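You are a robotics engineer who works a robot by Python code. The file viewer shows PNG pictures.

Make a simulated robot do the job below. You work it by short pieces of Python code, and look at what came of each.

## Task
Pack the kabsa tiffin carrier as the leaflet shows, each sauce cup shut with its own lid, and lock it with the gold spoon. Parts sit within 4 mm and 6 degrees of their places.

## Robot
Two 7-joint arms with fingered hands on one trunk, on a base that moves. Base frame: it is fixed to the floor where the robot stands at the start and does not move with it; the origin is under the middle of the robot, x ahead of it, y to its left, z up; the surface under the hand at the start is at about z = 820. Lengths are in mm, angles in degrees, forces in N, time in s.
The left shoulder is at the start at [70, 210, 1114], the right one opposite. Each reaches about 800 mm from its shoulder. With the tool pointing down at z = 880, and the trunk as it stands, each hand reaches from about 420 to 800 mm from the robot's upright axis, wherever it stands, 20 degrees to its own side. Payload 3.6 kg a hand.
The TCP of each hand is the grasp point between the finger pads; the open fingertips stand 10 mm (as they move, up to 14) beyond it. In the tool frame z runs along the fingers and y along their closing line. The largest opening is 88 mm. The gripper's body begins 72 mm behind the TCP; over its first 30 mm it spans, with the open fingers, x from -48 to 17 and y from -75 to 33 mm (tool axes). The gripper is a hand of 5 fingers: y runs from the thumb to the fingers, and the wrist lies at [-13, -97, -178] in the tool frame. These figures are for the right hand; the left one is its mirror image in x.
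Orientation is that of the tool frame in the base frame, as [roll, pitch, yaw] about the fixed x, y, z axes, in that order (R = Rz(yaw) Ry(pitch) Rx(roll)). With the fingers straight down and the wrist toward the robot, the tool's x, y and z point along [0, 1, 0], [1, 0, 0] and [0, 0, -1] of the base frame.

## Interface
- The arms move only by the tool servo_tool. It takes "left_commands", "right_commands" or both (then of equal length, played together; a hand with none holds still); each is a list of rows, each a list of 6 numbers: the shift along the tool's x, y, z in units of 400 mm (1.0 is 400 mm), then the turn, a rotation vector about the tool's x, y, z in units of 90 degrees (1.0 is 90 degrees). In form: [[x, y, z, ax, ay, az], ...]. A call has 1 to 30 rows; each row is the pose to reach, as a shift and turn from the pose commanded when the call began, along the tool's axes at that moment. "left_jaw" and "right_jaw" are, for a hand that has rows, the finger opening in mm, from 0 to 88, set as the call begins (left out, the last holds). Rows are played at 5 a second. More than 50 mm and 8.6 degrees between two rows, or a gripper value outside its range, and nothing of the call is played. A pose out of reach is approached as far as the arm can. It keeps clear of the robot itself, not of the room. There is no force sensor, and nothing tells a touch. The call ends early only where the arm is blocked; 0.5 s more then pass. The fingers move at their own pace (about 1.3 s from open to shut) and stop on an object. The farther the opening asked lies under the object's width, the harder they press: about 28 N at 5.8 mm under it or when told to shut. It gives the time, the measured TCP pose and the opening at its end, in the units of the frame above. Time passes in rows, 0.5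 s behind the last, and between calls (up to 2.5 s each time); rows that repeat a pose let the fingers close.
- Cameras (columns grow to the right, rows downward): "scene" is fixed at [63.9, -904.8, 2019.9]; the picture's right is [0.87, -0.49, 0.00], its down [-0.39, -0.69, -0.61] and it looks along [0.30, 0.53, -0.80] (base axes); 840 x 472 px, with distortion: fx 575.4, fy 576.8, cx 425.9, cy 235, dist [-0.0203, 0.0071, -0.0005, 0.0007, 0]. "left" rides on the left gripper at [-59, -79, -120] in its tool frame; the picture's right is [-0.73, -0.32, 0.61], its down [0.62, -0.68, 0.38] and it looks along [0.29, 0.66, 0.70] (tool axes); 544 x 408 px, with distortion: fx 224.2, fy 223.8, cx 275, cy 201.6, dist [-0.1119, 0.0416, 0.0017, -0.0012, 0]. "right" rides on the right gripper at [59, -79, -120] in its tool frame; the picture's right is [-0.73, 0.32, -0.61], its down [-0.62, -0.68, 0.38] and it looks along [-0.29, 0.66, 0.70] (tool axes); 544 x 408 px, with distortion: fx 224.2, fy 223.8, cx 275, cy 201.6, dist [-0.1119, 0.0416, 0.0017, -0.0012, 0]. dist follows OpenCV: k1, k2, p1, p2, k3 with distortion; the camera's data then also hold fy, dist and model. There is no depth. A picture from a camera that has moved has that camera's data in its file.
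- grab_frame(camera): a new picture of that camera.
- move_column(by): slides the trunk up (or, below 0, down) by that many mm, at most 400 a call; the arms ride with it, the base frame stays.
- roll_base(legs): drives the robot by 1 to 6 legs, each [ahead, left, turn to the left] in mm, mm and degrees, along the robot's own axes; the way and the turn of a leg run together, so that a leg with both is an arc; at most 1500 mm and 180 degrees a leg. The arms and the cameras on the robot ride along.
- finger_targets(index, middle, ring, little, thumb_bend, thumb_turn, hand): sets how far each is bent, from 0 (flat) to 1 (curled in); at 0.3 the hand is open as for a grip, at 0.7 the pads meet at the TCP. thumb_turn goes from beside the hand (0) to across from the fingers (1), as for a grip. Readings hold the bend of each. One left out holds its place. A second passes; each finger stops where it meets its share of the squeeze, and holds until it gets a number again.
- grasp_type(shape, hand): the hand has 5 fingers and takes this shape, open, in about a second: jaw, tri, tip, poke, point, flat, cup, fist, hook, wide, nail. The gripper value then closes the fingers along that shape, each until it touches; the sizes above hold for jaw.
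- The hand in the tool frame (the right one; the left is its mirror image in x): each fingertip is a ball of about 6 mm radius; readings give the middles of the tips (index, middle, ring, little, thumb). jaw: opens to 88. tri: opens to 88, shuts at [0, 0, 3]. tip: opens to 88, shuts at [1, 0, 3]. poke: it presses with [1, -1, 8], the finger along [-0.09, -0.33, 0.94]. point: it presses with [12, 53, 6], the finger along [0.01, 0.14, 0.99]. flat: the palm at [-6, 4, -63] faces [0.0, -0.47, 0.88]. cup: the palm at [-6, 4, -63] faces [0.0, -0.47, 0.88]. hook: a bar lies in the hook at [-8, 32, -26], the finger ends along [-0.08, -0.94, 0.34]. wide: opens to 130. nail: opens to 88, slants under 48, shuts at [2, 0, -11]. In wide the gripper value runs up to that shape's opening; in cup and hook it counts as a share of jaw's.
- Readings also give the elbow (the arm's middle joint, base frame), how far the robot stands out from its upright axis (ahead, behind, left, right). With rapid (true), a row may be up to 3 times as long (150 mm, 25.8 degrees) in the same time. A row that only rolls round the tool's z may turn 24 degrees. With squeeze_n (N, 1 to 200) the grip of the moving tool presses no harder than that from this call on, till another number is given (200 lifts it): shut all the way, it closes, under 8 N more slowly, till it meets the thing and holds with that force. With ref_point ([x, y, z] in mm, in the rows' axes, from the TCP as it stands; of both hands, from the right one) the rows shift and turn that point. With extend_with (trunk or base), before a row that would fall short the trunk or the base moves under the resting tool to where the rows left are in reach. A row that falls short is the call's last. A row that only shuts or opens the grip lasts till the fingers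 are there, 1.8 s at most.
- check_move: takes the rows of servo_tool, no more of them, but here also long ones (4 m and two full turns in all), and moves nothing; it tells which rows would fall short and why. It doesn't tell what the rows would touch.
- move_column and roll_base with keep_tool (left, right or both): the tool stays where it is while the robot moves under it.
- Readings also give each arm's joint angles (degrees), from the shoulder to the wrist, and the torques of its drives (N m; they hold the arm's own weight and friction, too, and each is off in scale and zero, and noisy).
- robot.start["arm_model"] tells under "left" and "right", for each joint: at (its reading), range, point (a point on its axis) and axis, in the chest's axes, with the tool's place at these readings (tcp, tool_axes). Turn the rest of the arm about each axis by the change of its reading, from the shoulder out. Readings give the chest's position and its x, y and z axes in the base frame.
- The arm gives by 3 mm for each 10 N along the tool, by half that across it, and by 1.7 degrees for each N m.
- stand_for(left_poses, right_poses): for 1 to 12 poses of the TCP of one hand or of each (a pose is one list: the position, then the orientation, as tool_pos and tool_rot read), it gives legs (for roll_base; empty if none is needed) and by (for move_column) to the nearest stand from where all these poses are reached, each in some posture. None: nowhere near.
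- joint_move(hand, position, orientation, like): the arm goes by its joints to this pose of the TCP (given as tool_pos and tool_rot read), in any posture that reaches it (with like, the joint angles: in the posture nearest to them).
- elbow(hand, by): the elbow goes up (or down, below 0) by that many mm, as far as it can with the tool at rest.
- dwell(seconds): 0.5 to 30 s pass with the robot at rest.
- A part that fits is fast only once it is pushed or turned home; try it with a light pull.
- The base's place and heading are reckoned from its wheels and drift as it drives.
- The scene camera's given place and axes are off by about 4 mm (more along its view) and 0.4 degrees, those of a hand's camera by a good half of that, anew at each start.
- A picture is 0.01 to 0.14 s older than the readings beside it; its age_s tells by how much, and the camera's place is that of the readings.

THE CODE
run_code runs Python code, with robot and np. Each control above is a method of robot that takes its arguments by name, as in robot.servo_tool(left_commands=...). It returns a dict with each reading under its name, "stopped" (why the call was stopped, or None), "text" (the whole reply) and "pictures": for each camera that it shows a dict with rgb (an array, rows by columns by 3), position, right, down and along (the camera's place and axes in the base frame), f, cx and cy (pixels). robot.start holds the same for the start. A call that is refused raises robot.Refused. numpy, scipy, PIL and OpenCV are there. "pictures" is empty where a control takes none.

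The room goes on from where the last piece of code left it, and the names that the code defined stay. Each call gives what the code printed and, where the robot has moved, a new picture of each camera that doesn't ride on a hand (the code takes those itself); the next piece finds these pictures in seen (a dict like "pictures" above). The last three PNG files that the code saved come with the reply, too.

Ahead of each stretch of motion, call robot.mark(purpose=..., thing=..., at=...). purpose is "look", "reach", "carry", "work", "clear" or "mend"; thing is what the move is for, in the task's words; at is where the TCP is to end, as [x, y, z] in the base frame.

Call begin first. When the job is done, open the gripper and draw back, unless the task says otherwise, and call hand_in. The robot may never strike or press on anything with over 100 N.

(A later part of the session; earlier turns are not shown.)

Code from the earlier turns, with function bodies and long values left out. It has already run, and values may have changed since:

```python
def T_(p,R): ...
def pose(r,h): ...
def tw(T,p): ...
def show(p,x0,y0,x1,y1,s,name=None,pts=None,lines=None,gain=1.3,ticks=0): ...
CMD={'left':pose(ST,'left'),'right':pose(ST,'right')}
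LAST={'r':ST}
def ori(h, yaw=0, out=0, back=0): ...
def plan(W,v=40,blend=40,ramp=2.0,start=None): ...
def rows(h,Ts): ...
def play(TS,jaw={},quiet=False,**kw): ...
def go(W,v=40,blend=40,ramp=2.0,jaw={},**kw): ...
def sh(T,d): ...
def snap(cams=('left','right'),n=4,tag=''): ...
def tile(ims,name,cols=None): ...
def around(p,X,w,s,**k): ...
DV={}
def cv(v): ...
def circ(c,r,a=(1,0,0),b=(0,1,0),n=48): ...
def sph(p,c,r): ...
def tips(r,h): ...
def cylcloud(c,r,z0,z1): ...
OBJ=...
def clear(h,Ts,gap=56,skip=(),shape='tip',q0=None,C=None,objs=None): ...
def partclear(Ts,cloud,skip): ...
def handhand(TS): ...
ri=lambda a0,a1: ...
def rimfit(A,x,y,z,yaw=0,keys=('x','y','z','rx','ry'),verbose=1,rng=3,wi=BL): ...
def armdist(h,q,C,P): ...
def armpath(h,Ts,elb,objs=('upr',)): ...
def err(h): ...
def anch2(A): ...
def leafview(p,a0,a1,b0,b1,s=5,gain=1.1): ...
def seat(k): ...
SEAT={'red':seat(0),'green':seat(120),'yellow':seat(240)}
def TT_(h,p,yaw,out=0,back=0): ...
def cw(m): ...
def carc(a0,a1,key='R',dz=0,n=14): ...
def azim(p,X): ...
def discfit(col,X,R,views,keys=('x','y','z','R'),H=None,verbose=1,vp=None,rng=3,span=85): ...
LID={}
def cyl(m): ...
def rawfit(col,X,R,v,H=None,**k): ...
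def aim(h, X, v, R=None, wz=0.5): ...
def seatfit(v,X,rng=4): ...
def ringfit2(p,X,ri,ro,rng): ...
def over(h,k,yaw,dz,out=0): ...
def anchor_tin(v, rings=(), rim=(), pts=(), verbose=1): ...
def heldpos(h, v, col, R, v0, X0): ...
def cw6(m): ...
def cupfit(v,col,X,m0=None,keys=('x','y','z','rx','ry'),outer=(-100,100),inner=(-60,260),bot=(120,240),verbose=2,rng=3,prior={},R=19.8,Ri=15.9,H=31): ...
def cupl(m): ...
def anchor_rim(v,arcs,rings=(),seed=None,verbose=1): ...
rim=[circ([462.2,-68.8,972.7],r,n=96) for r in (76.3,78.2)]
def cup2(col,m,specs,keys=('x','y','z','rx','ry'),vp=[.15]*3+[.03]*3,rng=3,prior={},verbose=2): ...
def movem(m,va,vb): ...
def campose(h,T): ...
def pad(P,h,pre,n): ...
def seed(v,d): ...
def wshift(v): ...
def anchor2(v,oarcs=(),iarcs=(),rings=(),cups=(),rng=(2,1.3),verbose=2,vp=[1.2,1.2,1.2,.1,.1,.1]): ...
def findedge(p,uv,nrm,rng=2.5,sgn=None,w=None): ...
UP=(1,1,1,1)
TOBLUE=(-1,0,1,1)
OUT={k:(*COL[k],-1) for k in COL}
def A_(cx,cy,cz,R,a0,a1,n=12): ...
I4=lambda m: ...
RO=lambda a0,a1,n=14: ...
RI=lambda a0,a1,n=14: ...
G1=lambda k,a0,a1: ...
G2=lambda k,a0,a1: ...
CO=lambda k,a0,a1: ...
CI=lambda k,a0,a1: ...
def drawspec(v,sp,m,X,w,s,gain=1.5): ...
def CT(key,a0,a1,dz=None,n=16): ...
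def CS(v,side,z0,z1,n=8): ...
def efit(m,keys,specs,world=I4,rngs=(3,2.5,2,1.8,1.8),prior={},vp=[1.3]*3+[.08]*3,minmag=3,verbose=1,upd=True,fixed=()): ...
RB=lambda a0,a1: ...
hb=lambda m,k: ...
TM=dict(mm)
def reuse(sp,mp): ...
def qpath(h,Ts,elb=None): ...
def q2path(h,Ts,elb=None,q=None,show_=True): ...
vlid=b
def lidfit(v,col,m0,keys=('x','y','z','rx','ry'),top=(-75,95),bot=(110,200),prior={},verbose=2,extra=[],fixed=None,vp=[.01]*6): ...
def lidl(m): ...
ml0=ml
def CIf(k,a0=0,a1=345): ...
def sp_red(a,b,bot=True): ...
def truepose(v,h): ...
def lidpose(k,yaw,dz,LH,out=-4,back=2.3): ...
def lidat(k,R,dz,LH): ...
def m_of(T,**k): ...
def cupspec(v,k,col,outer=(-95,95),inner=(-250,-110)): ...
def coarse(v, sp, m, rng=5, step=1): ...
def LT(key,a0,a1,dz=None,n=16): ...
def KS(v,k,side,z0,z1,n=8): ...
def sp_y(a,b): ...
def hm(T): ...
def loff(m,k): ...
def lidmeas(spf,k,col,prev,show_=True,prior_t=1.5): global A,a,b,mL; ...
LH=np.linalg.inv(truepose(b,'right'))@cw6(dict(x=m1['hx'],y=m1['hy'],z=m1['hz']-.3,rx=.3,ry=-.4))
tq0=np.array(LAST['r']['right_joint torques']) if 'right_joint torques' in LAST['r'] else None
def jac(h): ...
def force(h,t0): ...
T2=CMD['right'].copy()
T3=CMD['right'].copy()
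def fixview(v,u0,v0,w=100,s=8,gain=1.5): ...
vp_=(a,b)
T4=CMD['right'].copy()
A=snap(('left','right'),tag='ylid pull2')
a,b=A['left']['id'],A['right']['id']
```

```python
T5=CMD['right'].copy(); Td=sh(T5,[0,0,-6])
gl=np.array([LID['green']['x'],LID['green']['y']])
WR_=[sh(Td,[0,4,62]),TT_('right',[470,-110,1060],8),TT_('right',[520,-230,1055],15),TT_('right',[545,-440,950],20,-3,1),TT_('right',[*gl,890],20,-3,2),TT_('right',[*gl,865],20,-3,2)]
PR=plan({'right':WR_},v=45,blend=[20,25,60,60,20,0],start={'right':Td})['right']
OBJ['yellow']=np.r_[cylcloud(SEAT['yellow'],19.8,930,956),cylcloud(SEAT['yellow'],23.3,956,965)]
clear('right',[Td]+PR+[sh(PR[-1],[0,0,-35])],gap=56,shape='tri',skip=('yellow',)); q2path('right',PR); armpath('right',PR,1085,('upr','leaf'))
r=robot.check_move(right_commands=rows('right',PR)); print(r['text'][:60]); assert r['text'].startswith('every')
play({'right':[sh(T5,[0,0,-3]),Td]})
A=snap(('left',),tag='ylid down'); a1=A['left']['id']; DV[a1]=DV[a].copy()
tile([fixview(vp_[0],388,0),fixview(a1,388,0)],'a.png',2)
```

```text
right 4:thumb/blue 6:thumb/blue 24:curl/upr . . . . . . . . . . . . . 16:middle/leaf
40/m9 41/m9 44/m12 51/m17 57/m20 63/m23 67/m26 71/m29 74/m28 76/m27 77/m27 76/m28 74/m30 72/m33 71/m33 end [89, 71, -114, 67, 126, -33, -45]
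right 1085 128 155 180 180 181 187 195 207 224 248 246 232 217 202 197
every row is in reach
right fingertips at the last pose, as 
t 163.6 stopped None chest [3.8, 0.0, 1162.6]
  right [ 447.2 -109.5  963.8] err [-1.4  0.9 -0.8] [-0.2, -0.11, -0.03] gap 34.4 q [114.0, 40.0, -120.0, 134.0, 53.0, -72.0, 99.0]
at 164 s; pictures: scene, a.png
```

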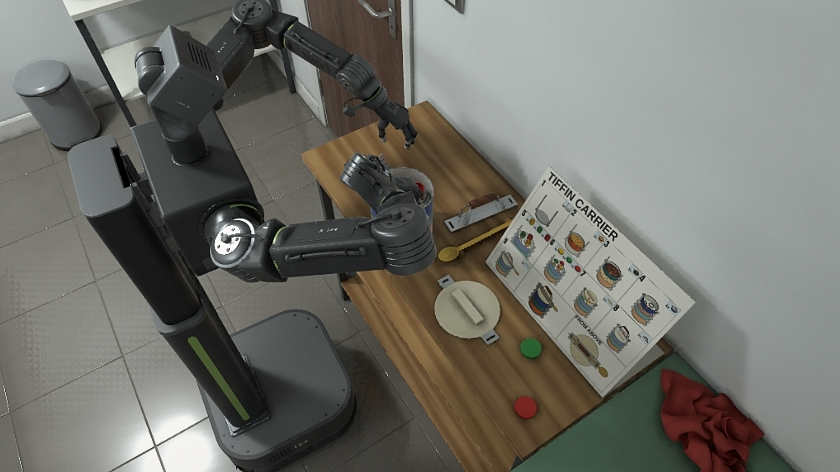

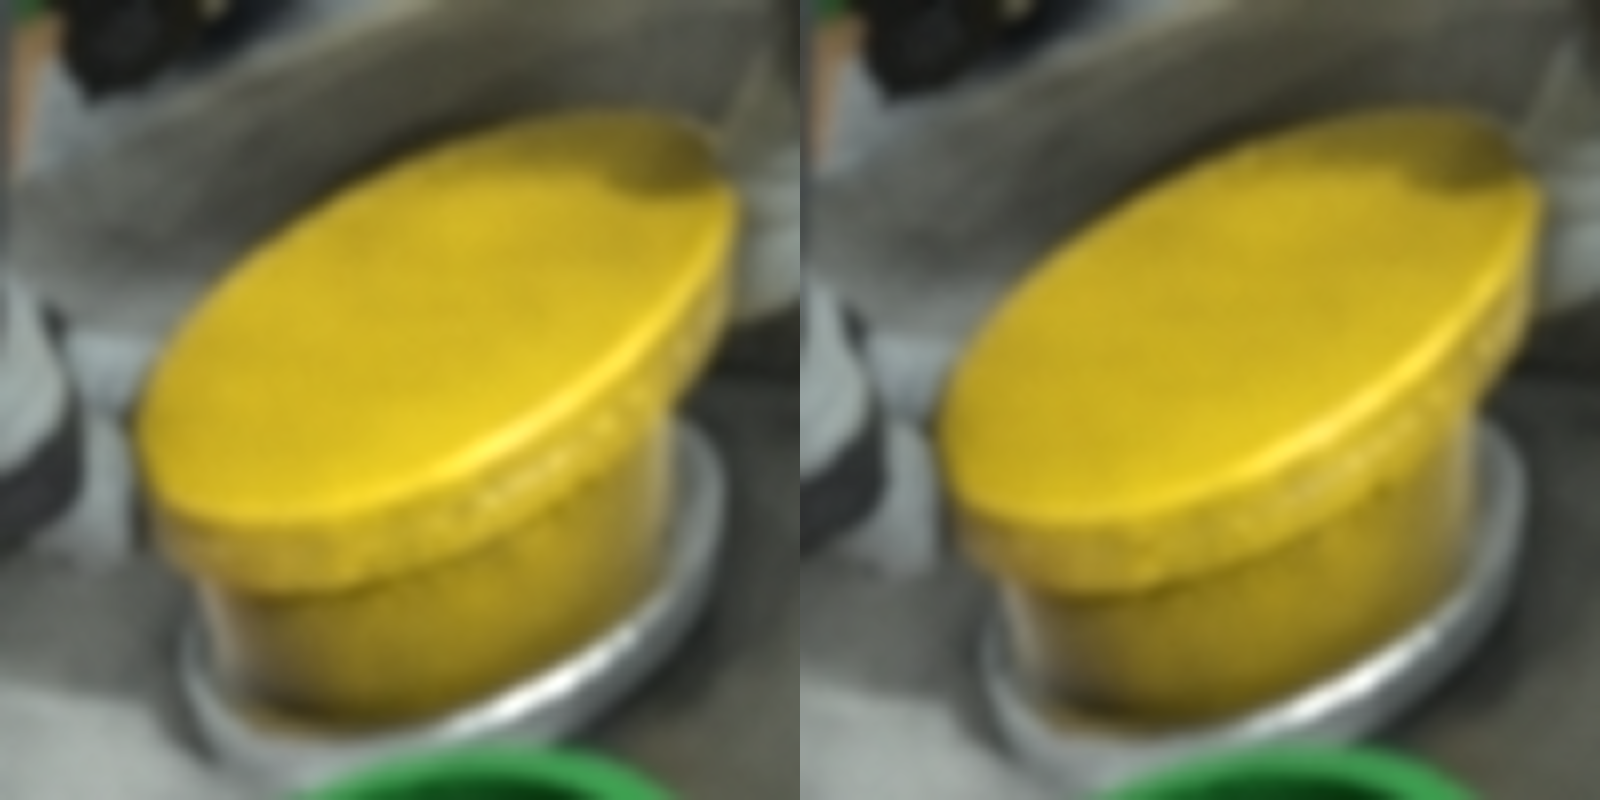

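```python
robot.mark(purpose='clear',thing='yellow lid',at=sh(Td,[0,4,62])[:3,3].round(1).tolist())
play({'right':[Td]*2},jaw={'right':57},quiet=True)
print(np.round(LAST['r']['right_fingertips'],1).tolist())
robot.mark(purpose='reach',thing='green lid',at=[*gl.round(1).tolist(),830.0])
play({'right':PR},jaw={'right':57})
A=snap(('left','right'),tag='over green lid'); a,b=A['left']['id'],A['right']['id']; DV[a]=DV[a1].copy(); aP=a
Xl=rawfit('green',[*gl,828.5],23.1,b); print('lid',Xl)
ml,_=lidfit(b,'green',dict(ml0,x=Xl[0],y=Xl[1],z=828.6,R=23.1,H=9.0),keys=('x','y','z'),top=(-80,95),bot=(110,240))
tile([around(cv(a),[462,-68,955],225,4),around(cv(b),Xl,150,6,lines=lidl(ml))],'a.png')
```

```text
[[7.1, 35.8, 4.1], [-8.3, 35.4, 4.5], [-20.2, -5.7, -47.2], [-30.8, -6.9, -52.2], [-0.4, -37.1, 1.9]]
t 169.3 stopped None chest [3.4, -1.4, 1164.1]
  right [ 554.3 -513.4  864.5] err [-1.1 -0.8 -0.5] [0.06, 0.13, -0.0] gap 57.5 q [90.0, 72.0, -115.0, 68.0, 126.0, -32.0, -45.0]
lid [ 555.3 -512.3  828.5]
{'x': '555.57~0.45', 'y': '-512.45~0.20', 'z': '828.21~0.66'}
0:v152:20:-0.02 1:v152:14:0.14
at 169 s; pictures: scene, a.png
```

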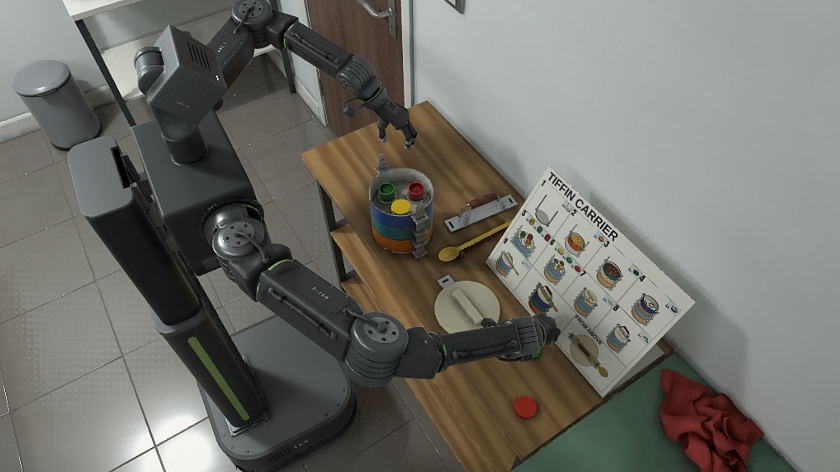

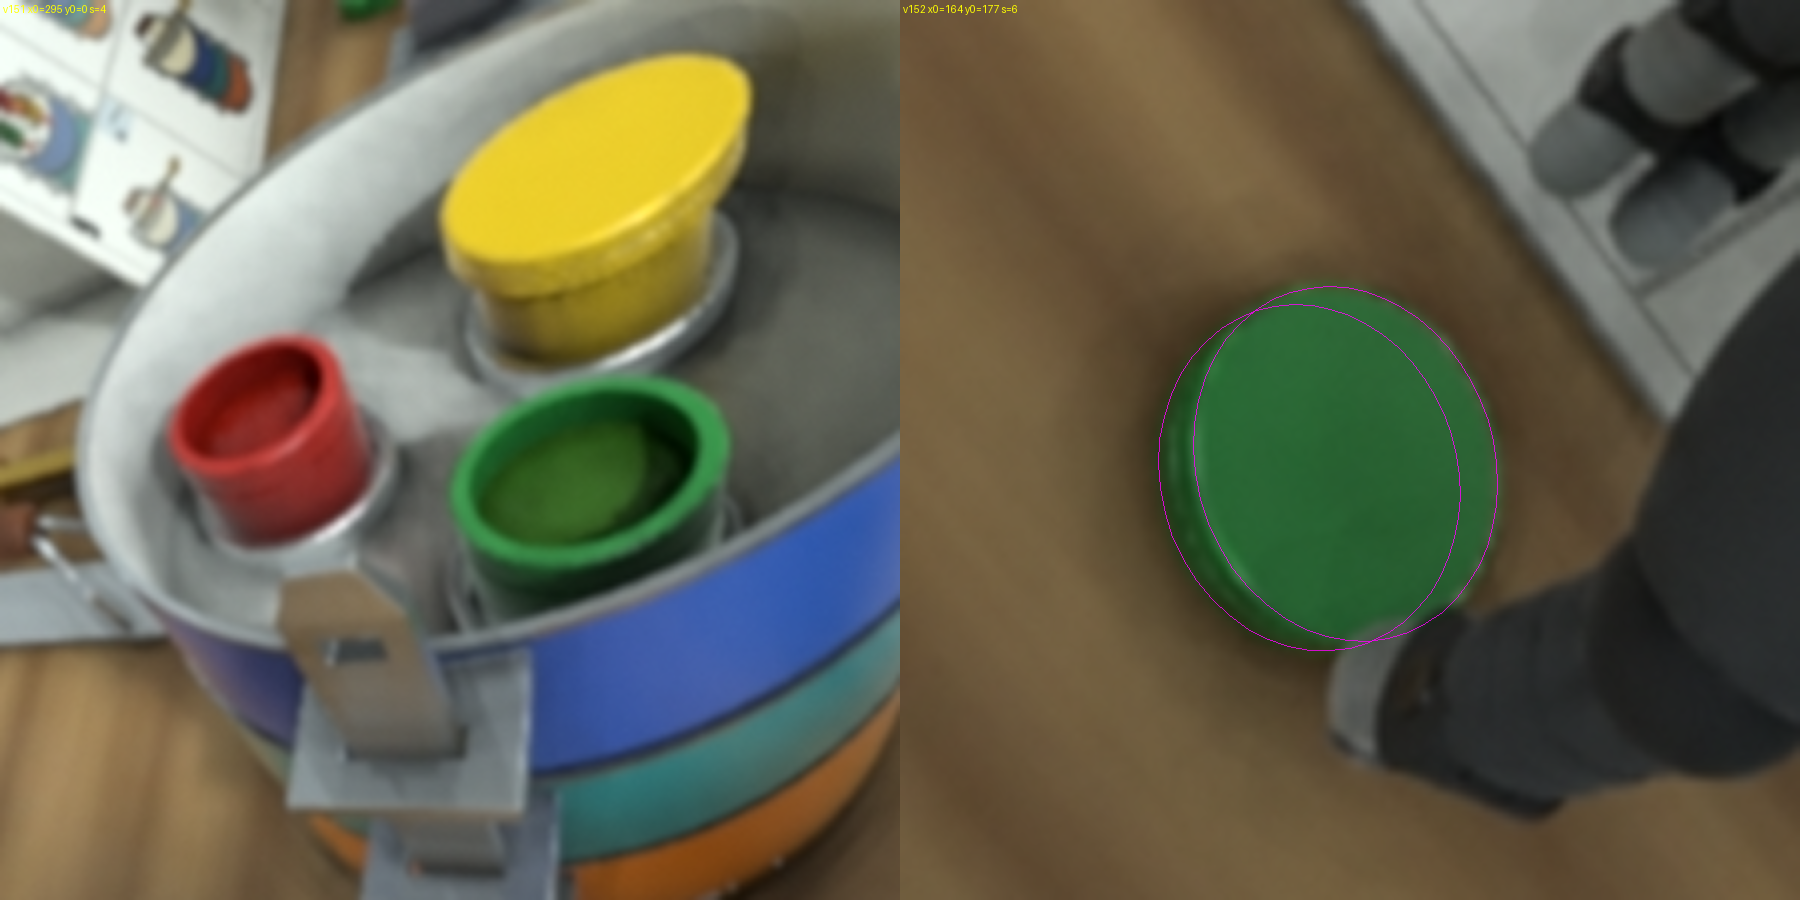

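```python
def picklid(col,Xl,zc=829.8):
    global a,b,A,LH,vlid
    R=CMD['right'][:3,:3]; e=err('right')
    tgt=np.r_[Xl[:2]-(R@[0.3,-1.8,0])[:2]-.75*e[:2],zc]; Tr=T_(tgt,R)
    go({'right':[Tr]},v=13,ramp=1.5)
    A=snap(('right',),tag='at '+col+' lid'); b=A['right']['id']
    ml,_=lidfit(b,col,dict(ml0,x=Xl[0],y=Xl[1],z=828.5,R=23.1,H=9.0),keys=('x','y','z'),top=(-55,95),bot=(110,215))
    X=rawfit(col,Xl,23.1,b); Ti=np.linalg.inv(pose(LAST['r'],'right')); print('in tool',tw(Ti,X),tw(Ti,[ml['x'],ml['y'],ml['z']]))
    tp=tips(LAST['r'],'right'); print(tp[[0,1,4],2])
    around(cv(b),X,150,6,lines=lidl(ml)+[sph(cv(b),tp[i],6) for i in (0,1,4)],gain=1.7).save('a.png')
    return ml
tq0=np.array(LAST['r']['right_joint torques'])
ml=picklid('green',Xl); print(force('right',tq0))
```

```text
t 170.6 stopped None chest [2.2, 0.8, 1164.7]
  right [ 557.2 -510.4  829.8] err [-0.7  1.   0. ] [-0.1, 0.28, -0.11] gap 57.5 q [82.0, 69.0, -112.0, 64.0, 132.0, -30.0, -51.0]
{'x': '555.38~0.51', 'y': '-512.09~0.15', 'z': '827.62~0.60'}
0:v153:16:0.03 1:v153:14:0.03
in tool [[-0.3 -3.2  1.2]] [[-0.9 -2.3  2.2]]
[826.4 826.8 826.7]
(array([-2.9, -0.9, -1. ]), array([-1.7,  1.5, -1. , -0.2, -0.1, -0.2, -0. ]))
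at 171 s; pictures: scene, a.png
```

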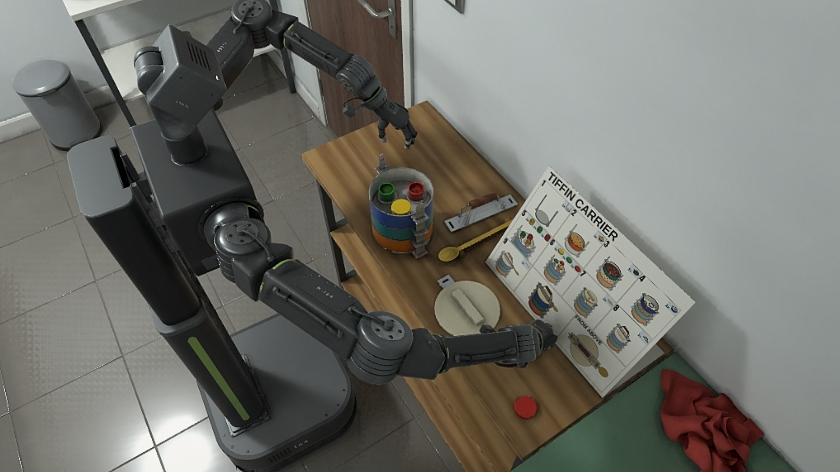

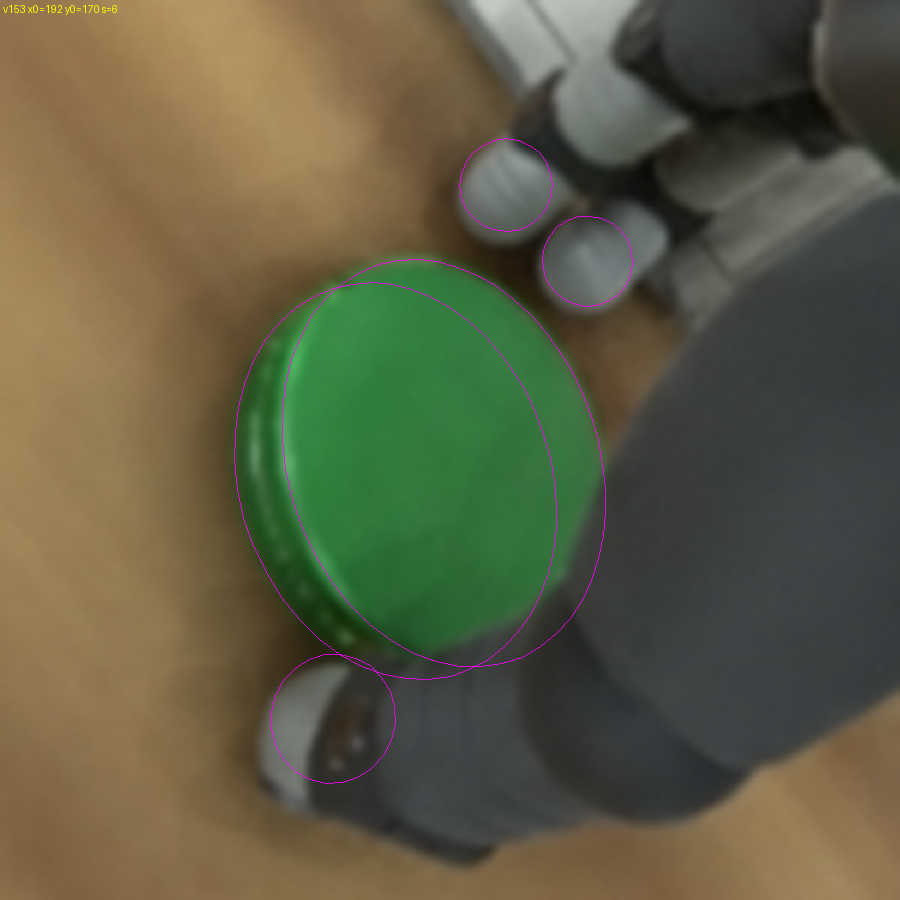

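```python
def griplid(col,ml,dz=-.6):
    global b,A,LH,vlid
    T=sh(CMD['right'],[0,0,dz]); play({'right':[T]*3},jaw={'right':0},squeeze_n=11)
    A=snap(('right',),tag='grip '+col+' lid'); b=vlid=A['right']['id']
    X=rawfit(col,[ml['x'],ml['y'],ml['z']],23.1,b)
    m,_=lidfit(b,col,dict(ml,x=X[0],y=X[1]),keys=('x','y','z'),top=(-55,95),bot=(110,205),prior={'z':(pose(LAST['r'],'right')[2,3]-2,.5)})
    LH=np.linalg.inv(pose(LAST['r'],'right'))@cw6(m); print('LH',LH[:3,3],np.round(LAST['r']['right_fingertips'],1)[[0,1,4]].tolist())
    tp=tips(LAST['r'],'right')
    around(cv(b),X,150,6,lines=lidl(m)+[sph(cv(b),tp[i],6) for i in (0,1,4)],gain=1.7).save('a.png')
griplid('green',ml)
Tg=lidat('green',ori('right',29,-3,2),9,LH); print(Tg[:3,3],(Tg@LH)[:3,2]*57.3)
T0=CMD['right'].copy()
PR=plan({'right':[sh(T0,[0,0,40]),TT_('right',[540,-400,960],22,-3,2),TT_('right',[510,-210,1062],26,-3,2),sh(Tg,[8,-18,75]),sh(Tg,[0,0,35]),Tg]},v=42,blend=[25,60,50,30,15,0])['right']
clear('right',PR,gap=47,shape='tri',skip=('green',)); q2path('right',PR); partclear(PR,tw(LH,cylcloud([0,0],23.3,-9,0)),('green',)); handhand({'left':[CMD['left']]*len(PR),'right':PR})
clear('right',[sh(Tg,[0,0,-13]),sh(Tg,[0,0,-19])],gap=58,shape='tri',skip=('green',))
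r=robot.check_move(right_commands=rows('right',PR)); print(r['text'][:60])
```

```text
t 172.6 stopped None chest [2.1, 0.6, 1164.6]
  right [ 556.2 -512.1  829.4] err [-1.7 -0.7  0.2] [-0.14, 0.38, -0.22] gap 38.3 q [82.0, 69.0, -112.0, 64.0, 132.0, -30.0, -50.0]
{'x': '549.59~0.33', 'y': '-513.95~0.16', 'z': '827.48~0.40'}
0:v154:17:-0.02 1:v154:14:0.02
LH [ 0.6 -6.9  1.7] [[7.9, 19.8, 3.0], [-6.9, 17.8, 3.5], [-0.1, -34.0, 3.6]]
[445.3 -31.4 980.1] [-0.4 -0.2 57.3]
right 20:middle/leaf . . . . . . . . . . . . . . . 18:index/blue 14:index/blue
68/m32 71/m33 74/m31 76/m30 77/m30 77/m31 76/m32 74/m32 71/m30 67/m27 63/m25 58/m22 53/m20 47/m18 41/m17 37/m16 35/m16 35/m16 end [107, 35, -110, 128, 55, -61, 76]
38:leaf 50:leaf 66:leaf 81:leaf 96:leaf 110:leaf 123:leaf 128:blue 100:blue 67:upr 39:upr 29:upr 28:upr 49:upr 60:upr 36:upr 14:blue 12:blue
[512, 502, 472, 442, 413, 384, 352, 318, 284, 252, 215, 177, 140, 107, 79, 68, 69, 72]
right 9:index/blue 8:index/blue
every row is in reach
right fingertips at the last pose, as
at 173 s; pictures: scene, a.png
```

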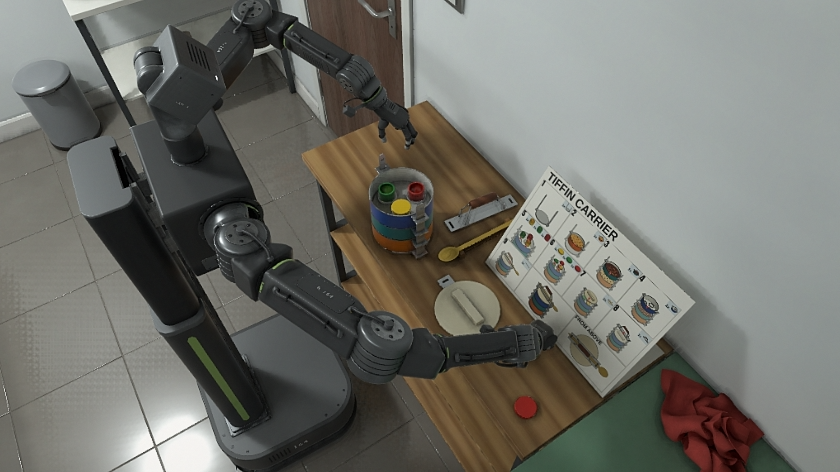

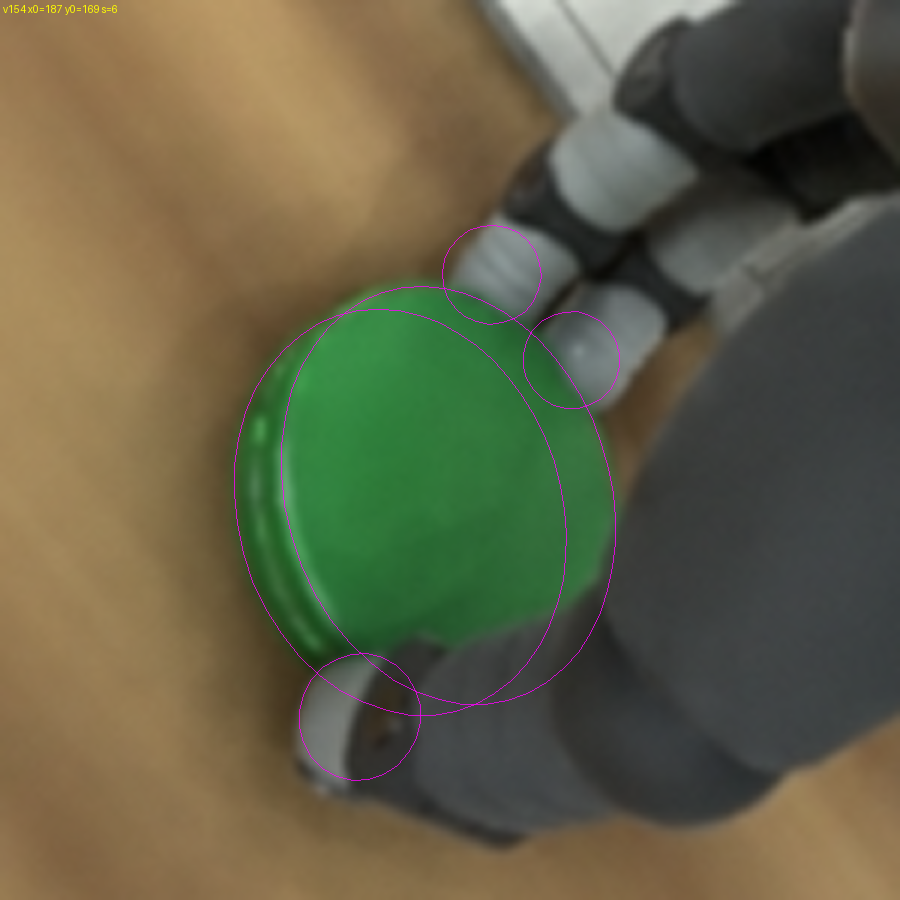

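```python
Tg=lidat('green',ori('right',26,-3,2),9,LH)
PR=plan({'right':[sh(T0,[0,0,40]),TT_('right',[540,-400,960],22,-3,2),TT_('right',[510,-210,1062],25,-3,2),sh(Tg,[8,-18,75]),sh(Tg,[0,0,35]),Tg]},v=42,blend=[25,60,50,30,15,0])['right']
clear('right',[sh(Tg,[0,0,-13]),sh(Tg,[0,0,-19])],gap=63,shape='tri',skip=('green',))
robot.mark(purpose='carry',thing='green lid',at=Tg[:3,3].round(1).tolist())
play({'right':PR})
A=snap(('left','right'),tag='glid over'); a,b=A['left']['id'],A['right']['id']; DV[a]=DV[aP].copy()
ml=m_of(pose(LAST['r'],'right')@LH,R=23.1,Rb=23.3,H=9.0)
cl=[circ([TM[k+'cx'],TM[k+'cy'],TM['cz']],r) for k in 'gr' for r in (16.5,19.9)]+[circ([TM['ycx'],TM['ycy'],965],23.1)]
L=lidl(ml)+rim+cl
around(cv(a),[462,-68,955],240,5,gain=1.6,lines=L).save('a.png')
around(cv(b),[455,-68,960],280,4,gain=1.6,lines=L).save('b.png')
```

```text
right 9:index/blue 8:index/blue
t 177.5 stopped None chest [3.5, 0.0, 1159.9]
  right [445.1 -31.2 978.4] err [-0.3  0.5 -1.7] [-0.32, -0.04, -0.4] gap 36.6 q [112.0, 33.0, -114.0, 129.0, 55.0, -62.0, 82.0]
at 178 s; pictures: scene, a.png, b.png
```

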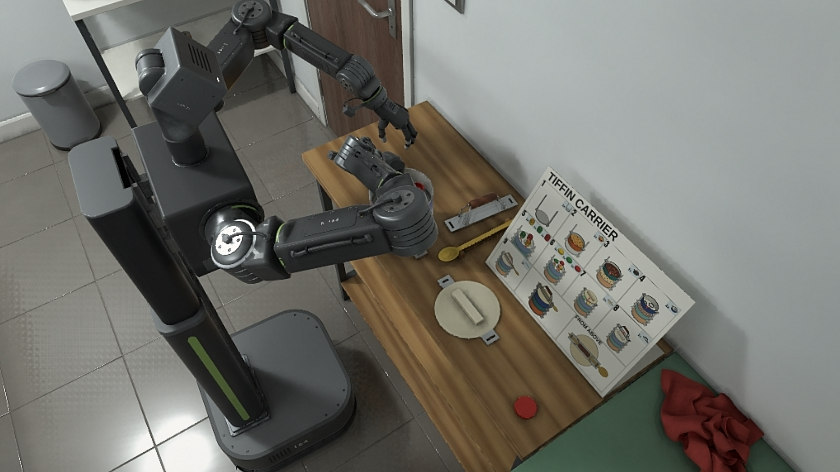

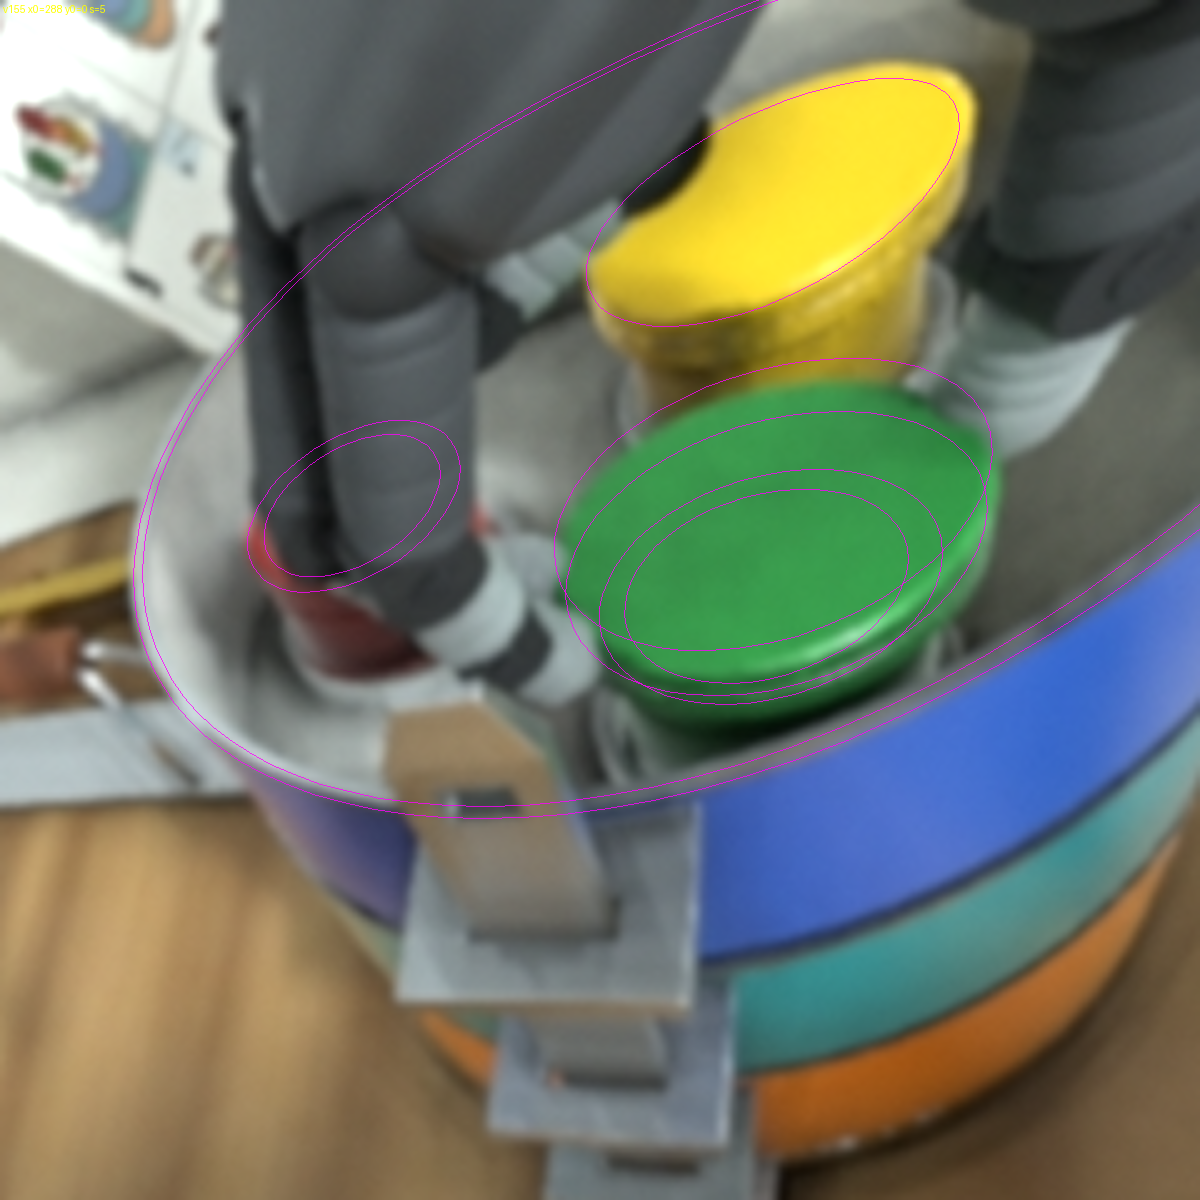

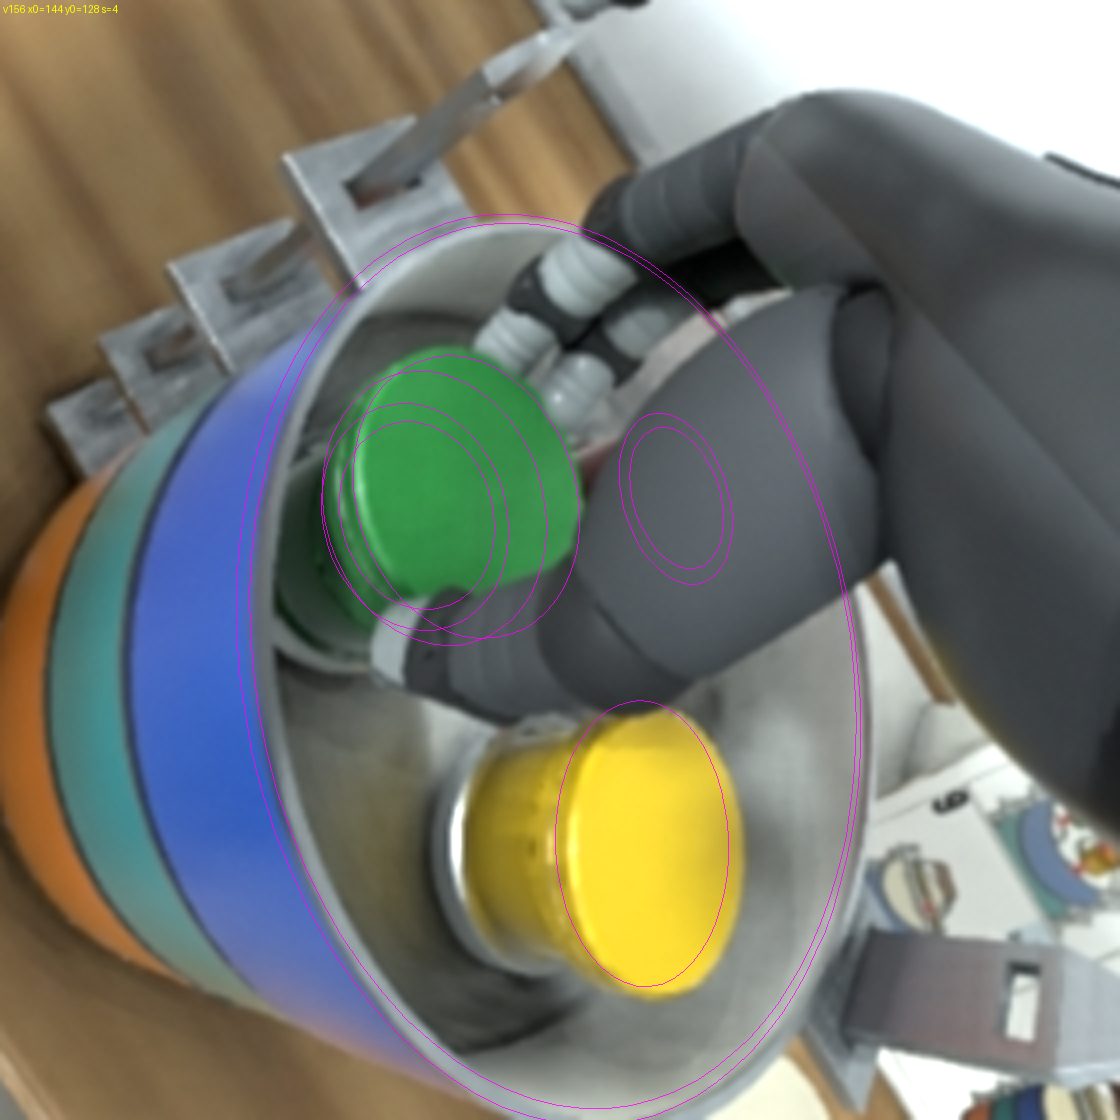

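```python
TM.update(lz=965.0,ylx=442.5,yly=-106)
def LD(k,a0,a1,n=16): return A_(k+'lx',k+'ly','lz','lR',a0,a1,n)
def rimL(v): return [(v,RB(100,165),TOBLUE,.3),(v,RB(25,65),TOBLUE,.3),(v,RI(100,160),UP,.3),(v,RI(10,65),UP,.4),(v,RO(-35,5),None,.4)]
aa=azim(cv(aP),SEAT['yellow'])
sp=cupspec(aP,'g','green',inner=(-300,-60))+cupspec(aP,'r','red')+[(aP,LD('y',aa-95,aa+95),OUT['yellow'],.25)]+rimL(aP)
m=efit(TM,['ylx','yly','gcx','gcy'],sp,verbose=2,vp=[2.5]*3+[.1]*3,prior={'gcx':(TM['gcx'],.2),'gcy':(TM['gcy'],.2)}); TM.update(ylx=m['ylx'],yly=m['yly'])
def sp_g(a,b):
    aa=azim(cv(a),SEAT['yellow']); az=azim(cv(b),SEAT['yellow'])
    an=rimL(a)+[(a,LD('y',aa-95,aa-5),OUT['yellow'],.25),(b,LD('y',az-95,az+60),OUT['yellow'],.25),(b,RB(125,225),TOBLUE,.3),(b,RI(130,200),UP,.3),(b,RO(-60,-35),None,.4),(b,RO(95,110),None,.4),(b,G1('g',175,205),UP,.4)]
    az=azim(cv(b),SEAT['green']); aa=azim(cv(a),SEAT['green'])
    ld=[(b,LT('lR',az-55,az+95),OUT['green'],.25),(a,LT('lR',aa-95,aa+90),OUT['green'],.25),(a,LT('lRb',aa-130,aa-95,'lH',6),OUT['green'],.3),(b,LT('lRb',az+95,az+130,'lH',6),OUT['green'],.3)]
    return an,ld
an,ld=sp_g(a,b); print(coarse(a,an,TM,4),coarse(b,an,TM))
efit(TM,[],an,verbose=2,vp=[2.5]*3+[.1]*3)
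m0=dict(TM,**hm(truepose(b,'right')@LH))
m1=efit(m0,['hx','hy','hz','hrx','hry'],ld,prior={'hrx':(m0['hrx'],1.5),'hry':(m0['hry'],1.5)},fixed=(a,b),verbose=2,rngs=(4,3,2.5,2,1.8))
print(loff(m0,'g'),loff(m1,'g'))
tile([drawspec(a,an+ld,m1,[462,-68,955],225,4),drawspec(b,an+ld,m1,[450,-68,960],225,4)],'b.png')
```

```text
{'ylx': '442.20~0.21', 'yly': '-106.40~0.42', 'gcx': '439.20~0.13', 'gcy': '-34.12~0.15'}
0:v151:16:0.01 1:v151:24:-0.18 2:v151:16:0.17 3:v151:24:-0.03 4:v151:16:-0.08 5:v151:10:-0.19 6:v151:1:-0.22 7:v151:11:0.32 8:v151:4:0.76 9:v151:4:-0.33
151 [-0.01, 0.02, -0.03] [-0.4  1.9 -0.8]
[ 0.  3. -1.] [-1.  3. -1.]
{}
0:v155:9:-0.15 1:v155:2:-0.86 2:v155:10:0.34 3:v155:10:0.32 4:v155:13:-0.08 5:v155:16:0.01 6:v156:16:0.04 7:v156:9:0.10 8:v156:14:-0.04 9:v156:14:0.08 10:v156:11:-0.31 11:v156:11:-0.07
155 [0.0, 0.03, -0.01] [-0.2  2.3 -1.5]
156 [-0.04, 0.03, 0.0] [-1.1  2.6 -1.3]
{'hx': '438.84~0.16', 'hy': '-30.60~0.20', 'hz': '974.51~0.21', 'hrx': '-0.13~0.78', 'hry': '-1.40~0.78'}
0:v156:15:0.05 1:v155:14:0.10 2:v155:6:0.06 3:v156:6:0.31
[-1.4  2.9  6. ] [0.  3.6 5.4]
at 178 s; pictures: b.png
```

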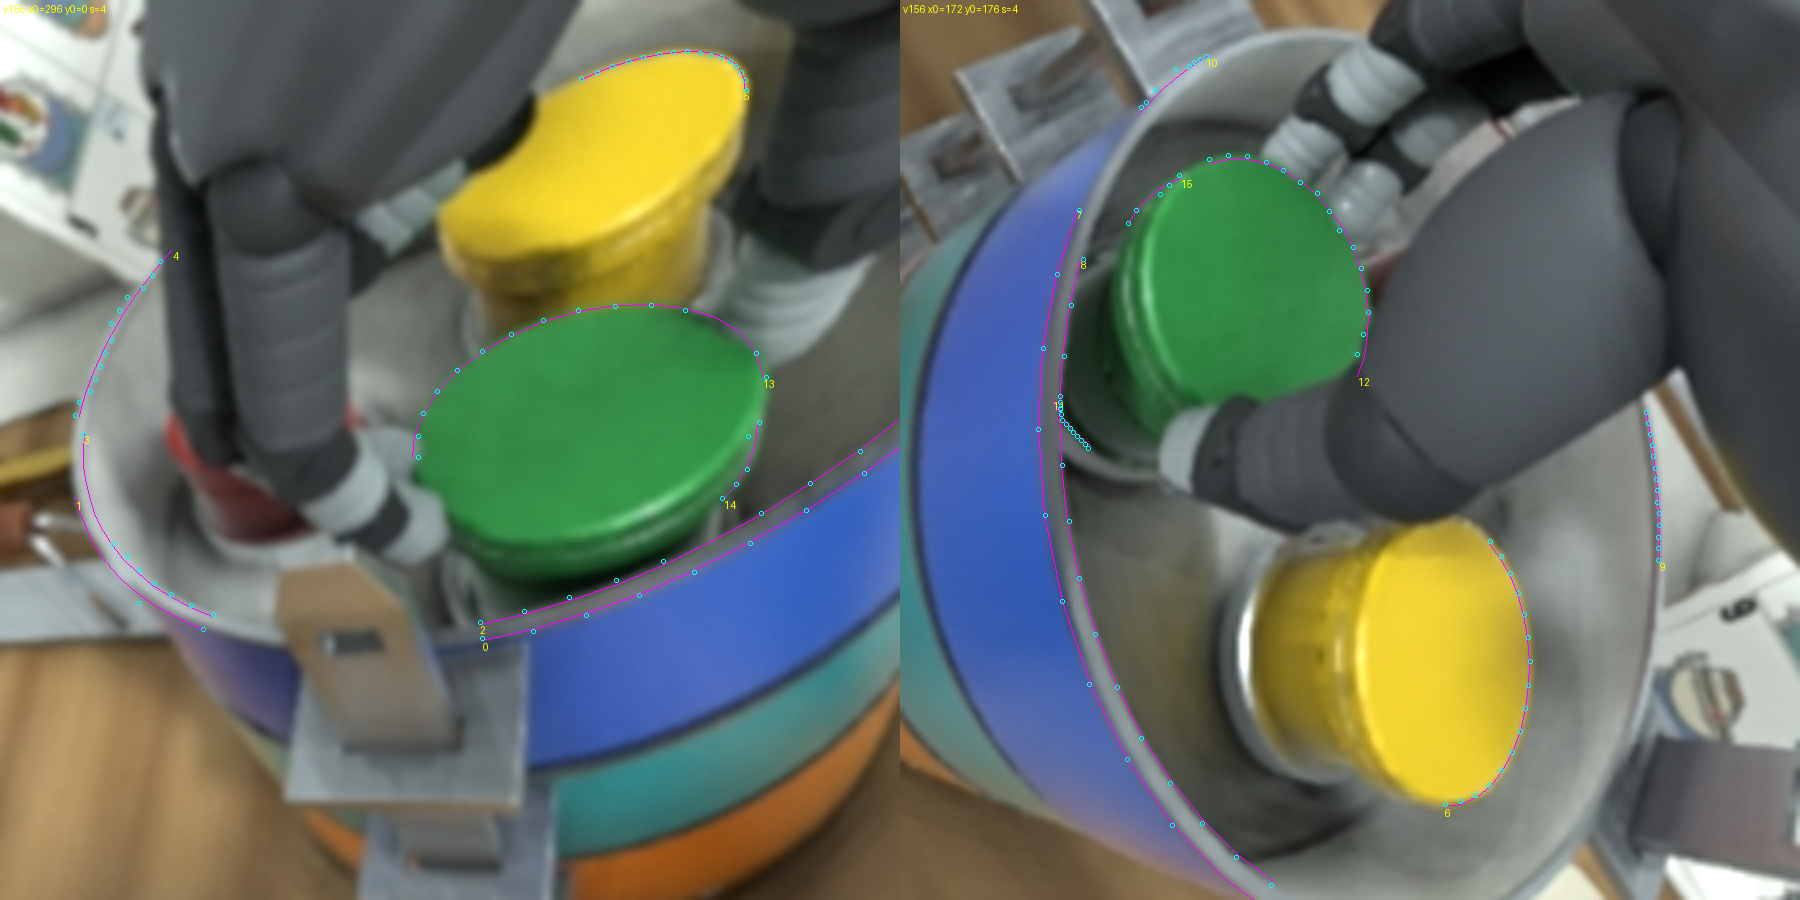

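```python
LH=np.linalg.inv(truepose(b,'right'))@cw6(dict(x=m1['hx'],y=m1['hy'],z=m1['hz'],rx=m1['hrx'],ry=m1['hry']*.7))
T0=CMD['right'].copy()
play({'right':[sh(T0,[.1,-2.4,-1]),sh(T0,[.1,-3.2,-3])]})
lidmeas(sp_g,'g','green',None)
```

```text
t 178.2 stopped None chest [3.5, 0.0, 1159.9]
  right [445.3 -35.2 974.5] err [-0.2 -0.3 -2.6] [-0.32, -0.04, -0.5] gap 35.8 q [111.0, 33.0, -114.0, 129.0, 55.0, -62.0, 82.0]
shift [-0.2  2.2 -1.5] [-1.   2.6 -0.7]
{'hx': '438.78~0.15', 'hy': '-32.93~0.22', 'hz': '971.25~0.21', 'hrx': '-0.11~0.89', 'hry': '-1.45~0.75'}
rigid [ 0.3 -0.3  2.1] fit [-0.1  1.3  2.1] true TCP - cmd [-1.2  2.2 -3.3]
at 178 s; pictures: scene, a.png
```

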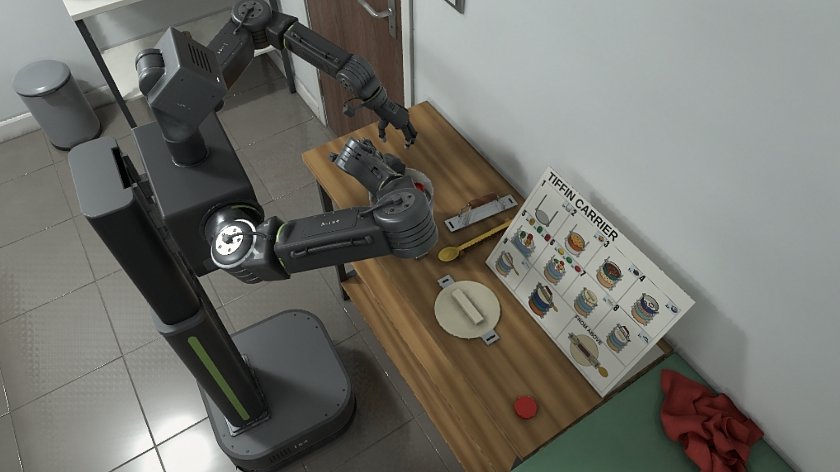

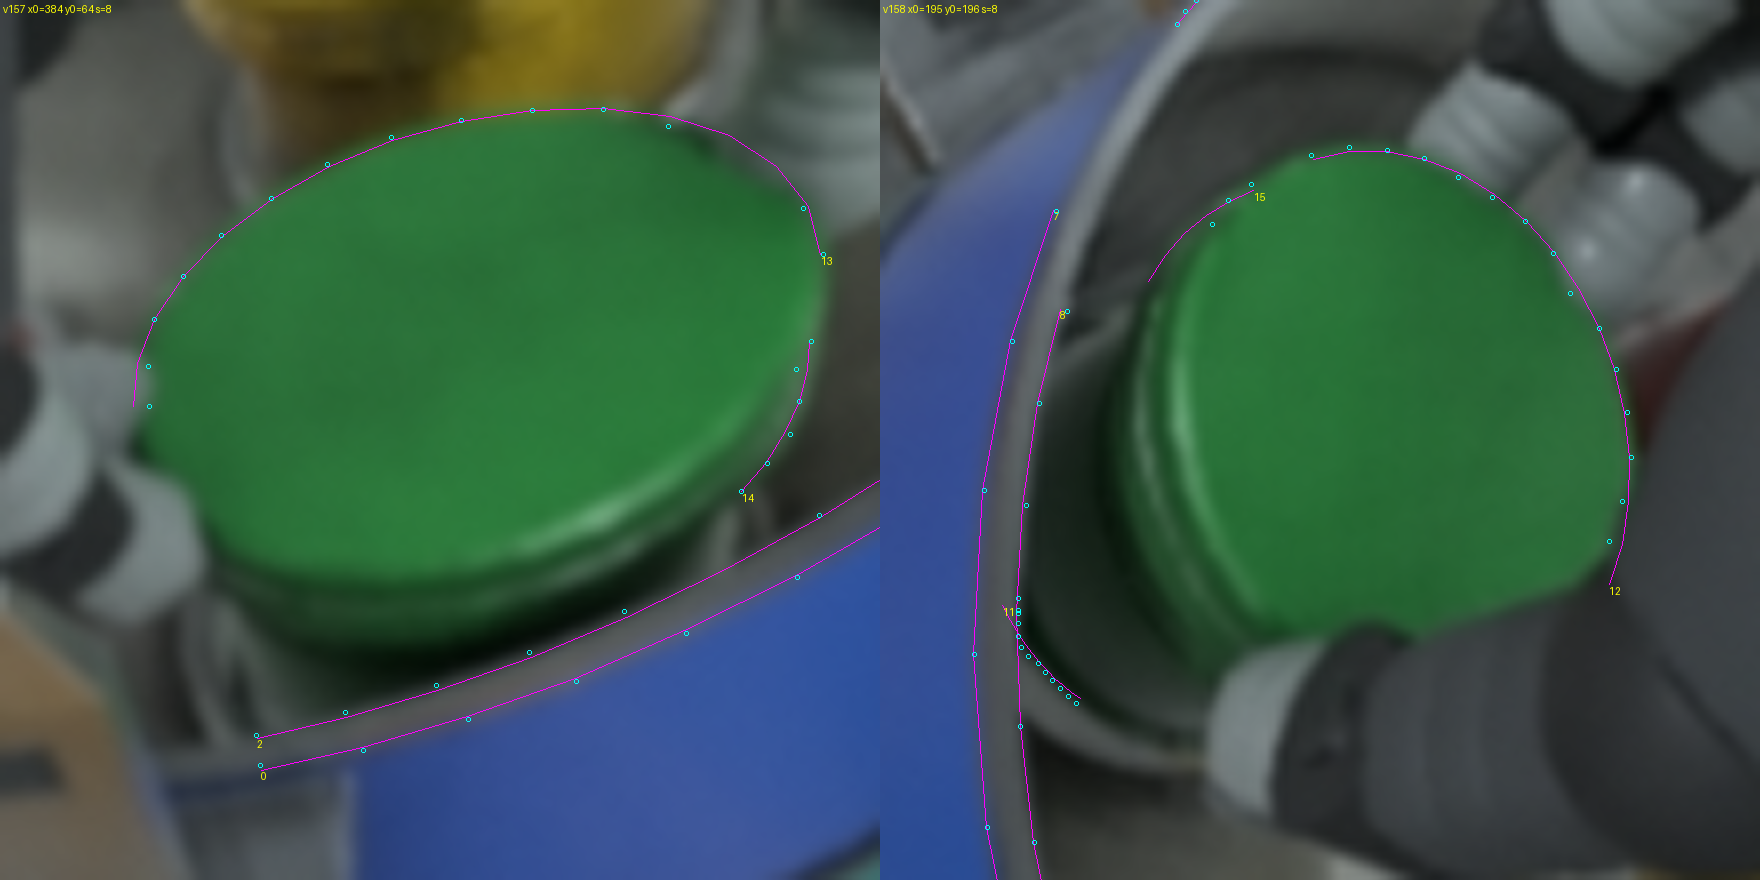

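```python
T0=CMD['right'].copy(); tq0=np.array(LAST['r']['right_joint torques'])
robot.mark(purpose='work',thing='green lid',at=sh(T0,[0,-.7,-14])[:3,3].round(1).tolist())
play({'right':[sh(T0,[0,-.7,-z]) for z in (1.2,3.5,6,9,12,14.5)]},jaw={'right':0},squeeze_n=20)
print(force('right',tq0))
LH0=LH.copy(); LH=sh(LH,[0,0,-1.5])
lidmeas(sp_g,'g','green',None,prior_t=2)
print(np.round(LAST['r']['right_fingertips'],1).tolist())
```

```text
t 179.7 stopped None chest [2.3, -0.8, 1158.8]
  right [444.8 -34.1 965.6] err [-0.7  1.5  3. ] [-0.27, -0.13, -0.4] gap 32.1 q [110.0, 33.0, -114.0, 129.0, 53.0, -62.0, 83.0]
(array([-5.5, -0.5, -6.3]), array([-3.5, -1.2, -2.6,  2.8,  0.9,  0.1,  0. ]))
shift [-0.4  3.  -0. ] [ 0.3  1.5 -1.5]
{'hx': '440.83~0.19', 'hy': '-35.78~0.21', 'hz': '964.52~0.26', 'hrx': '4.05~0.82', 'hry': '3.64~0.79'}
rigid [ 0.9 -0.3 -6.1] fit [ 1.2 -0.9 -4.6] true TCP - cmd [-0.5  2.9  1.5]
[[8.2, 20.1, 3.4], [-8.6, 18.3, 3.5], [-20.9, -3.7, -54.9], [-31.3, -4.3, -58.9], [0.2, -31.8, 1.2]]
at 180 s; pictures: scene, a.png
```

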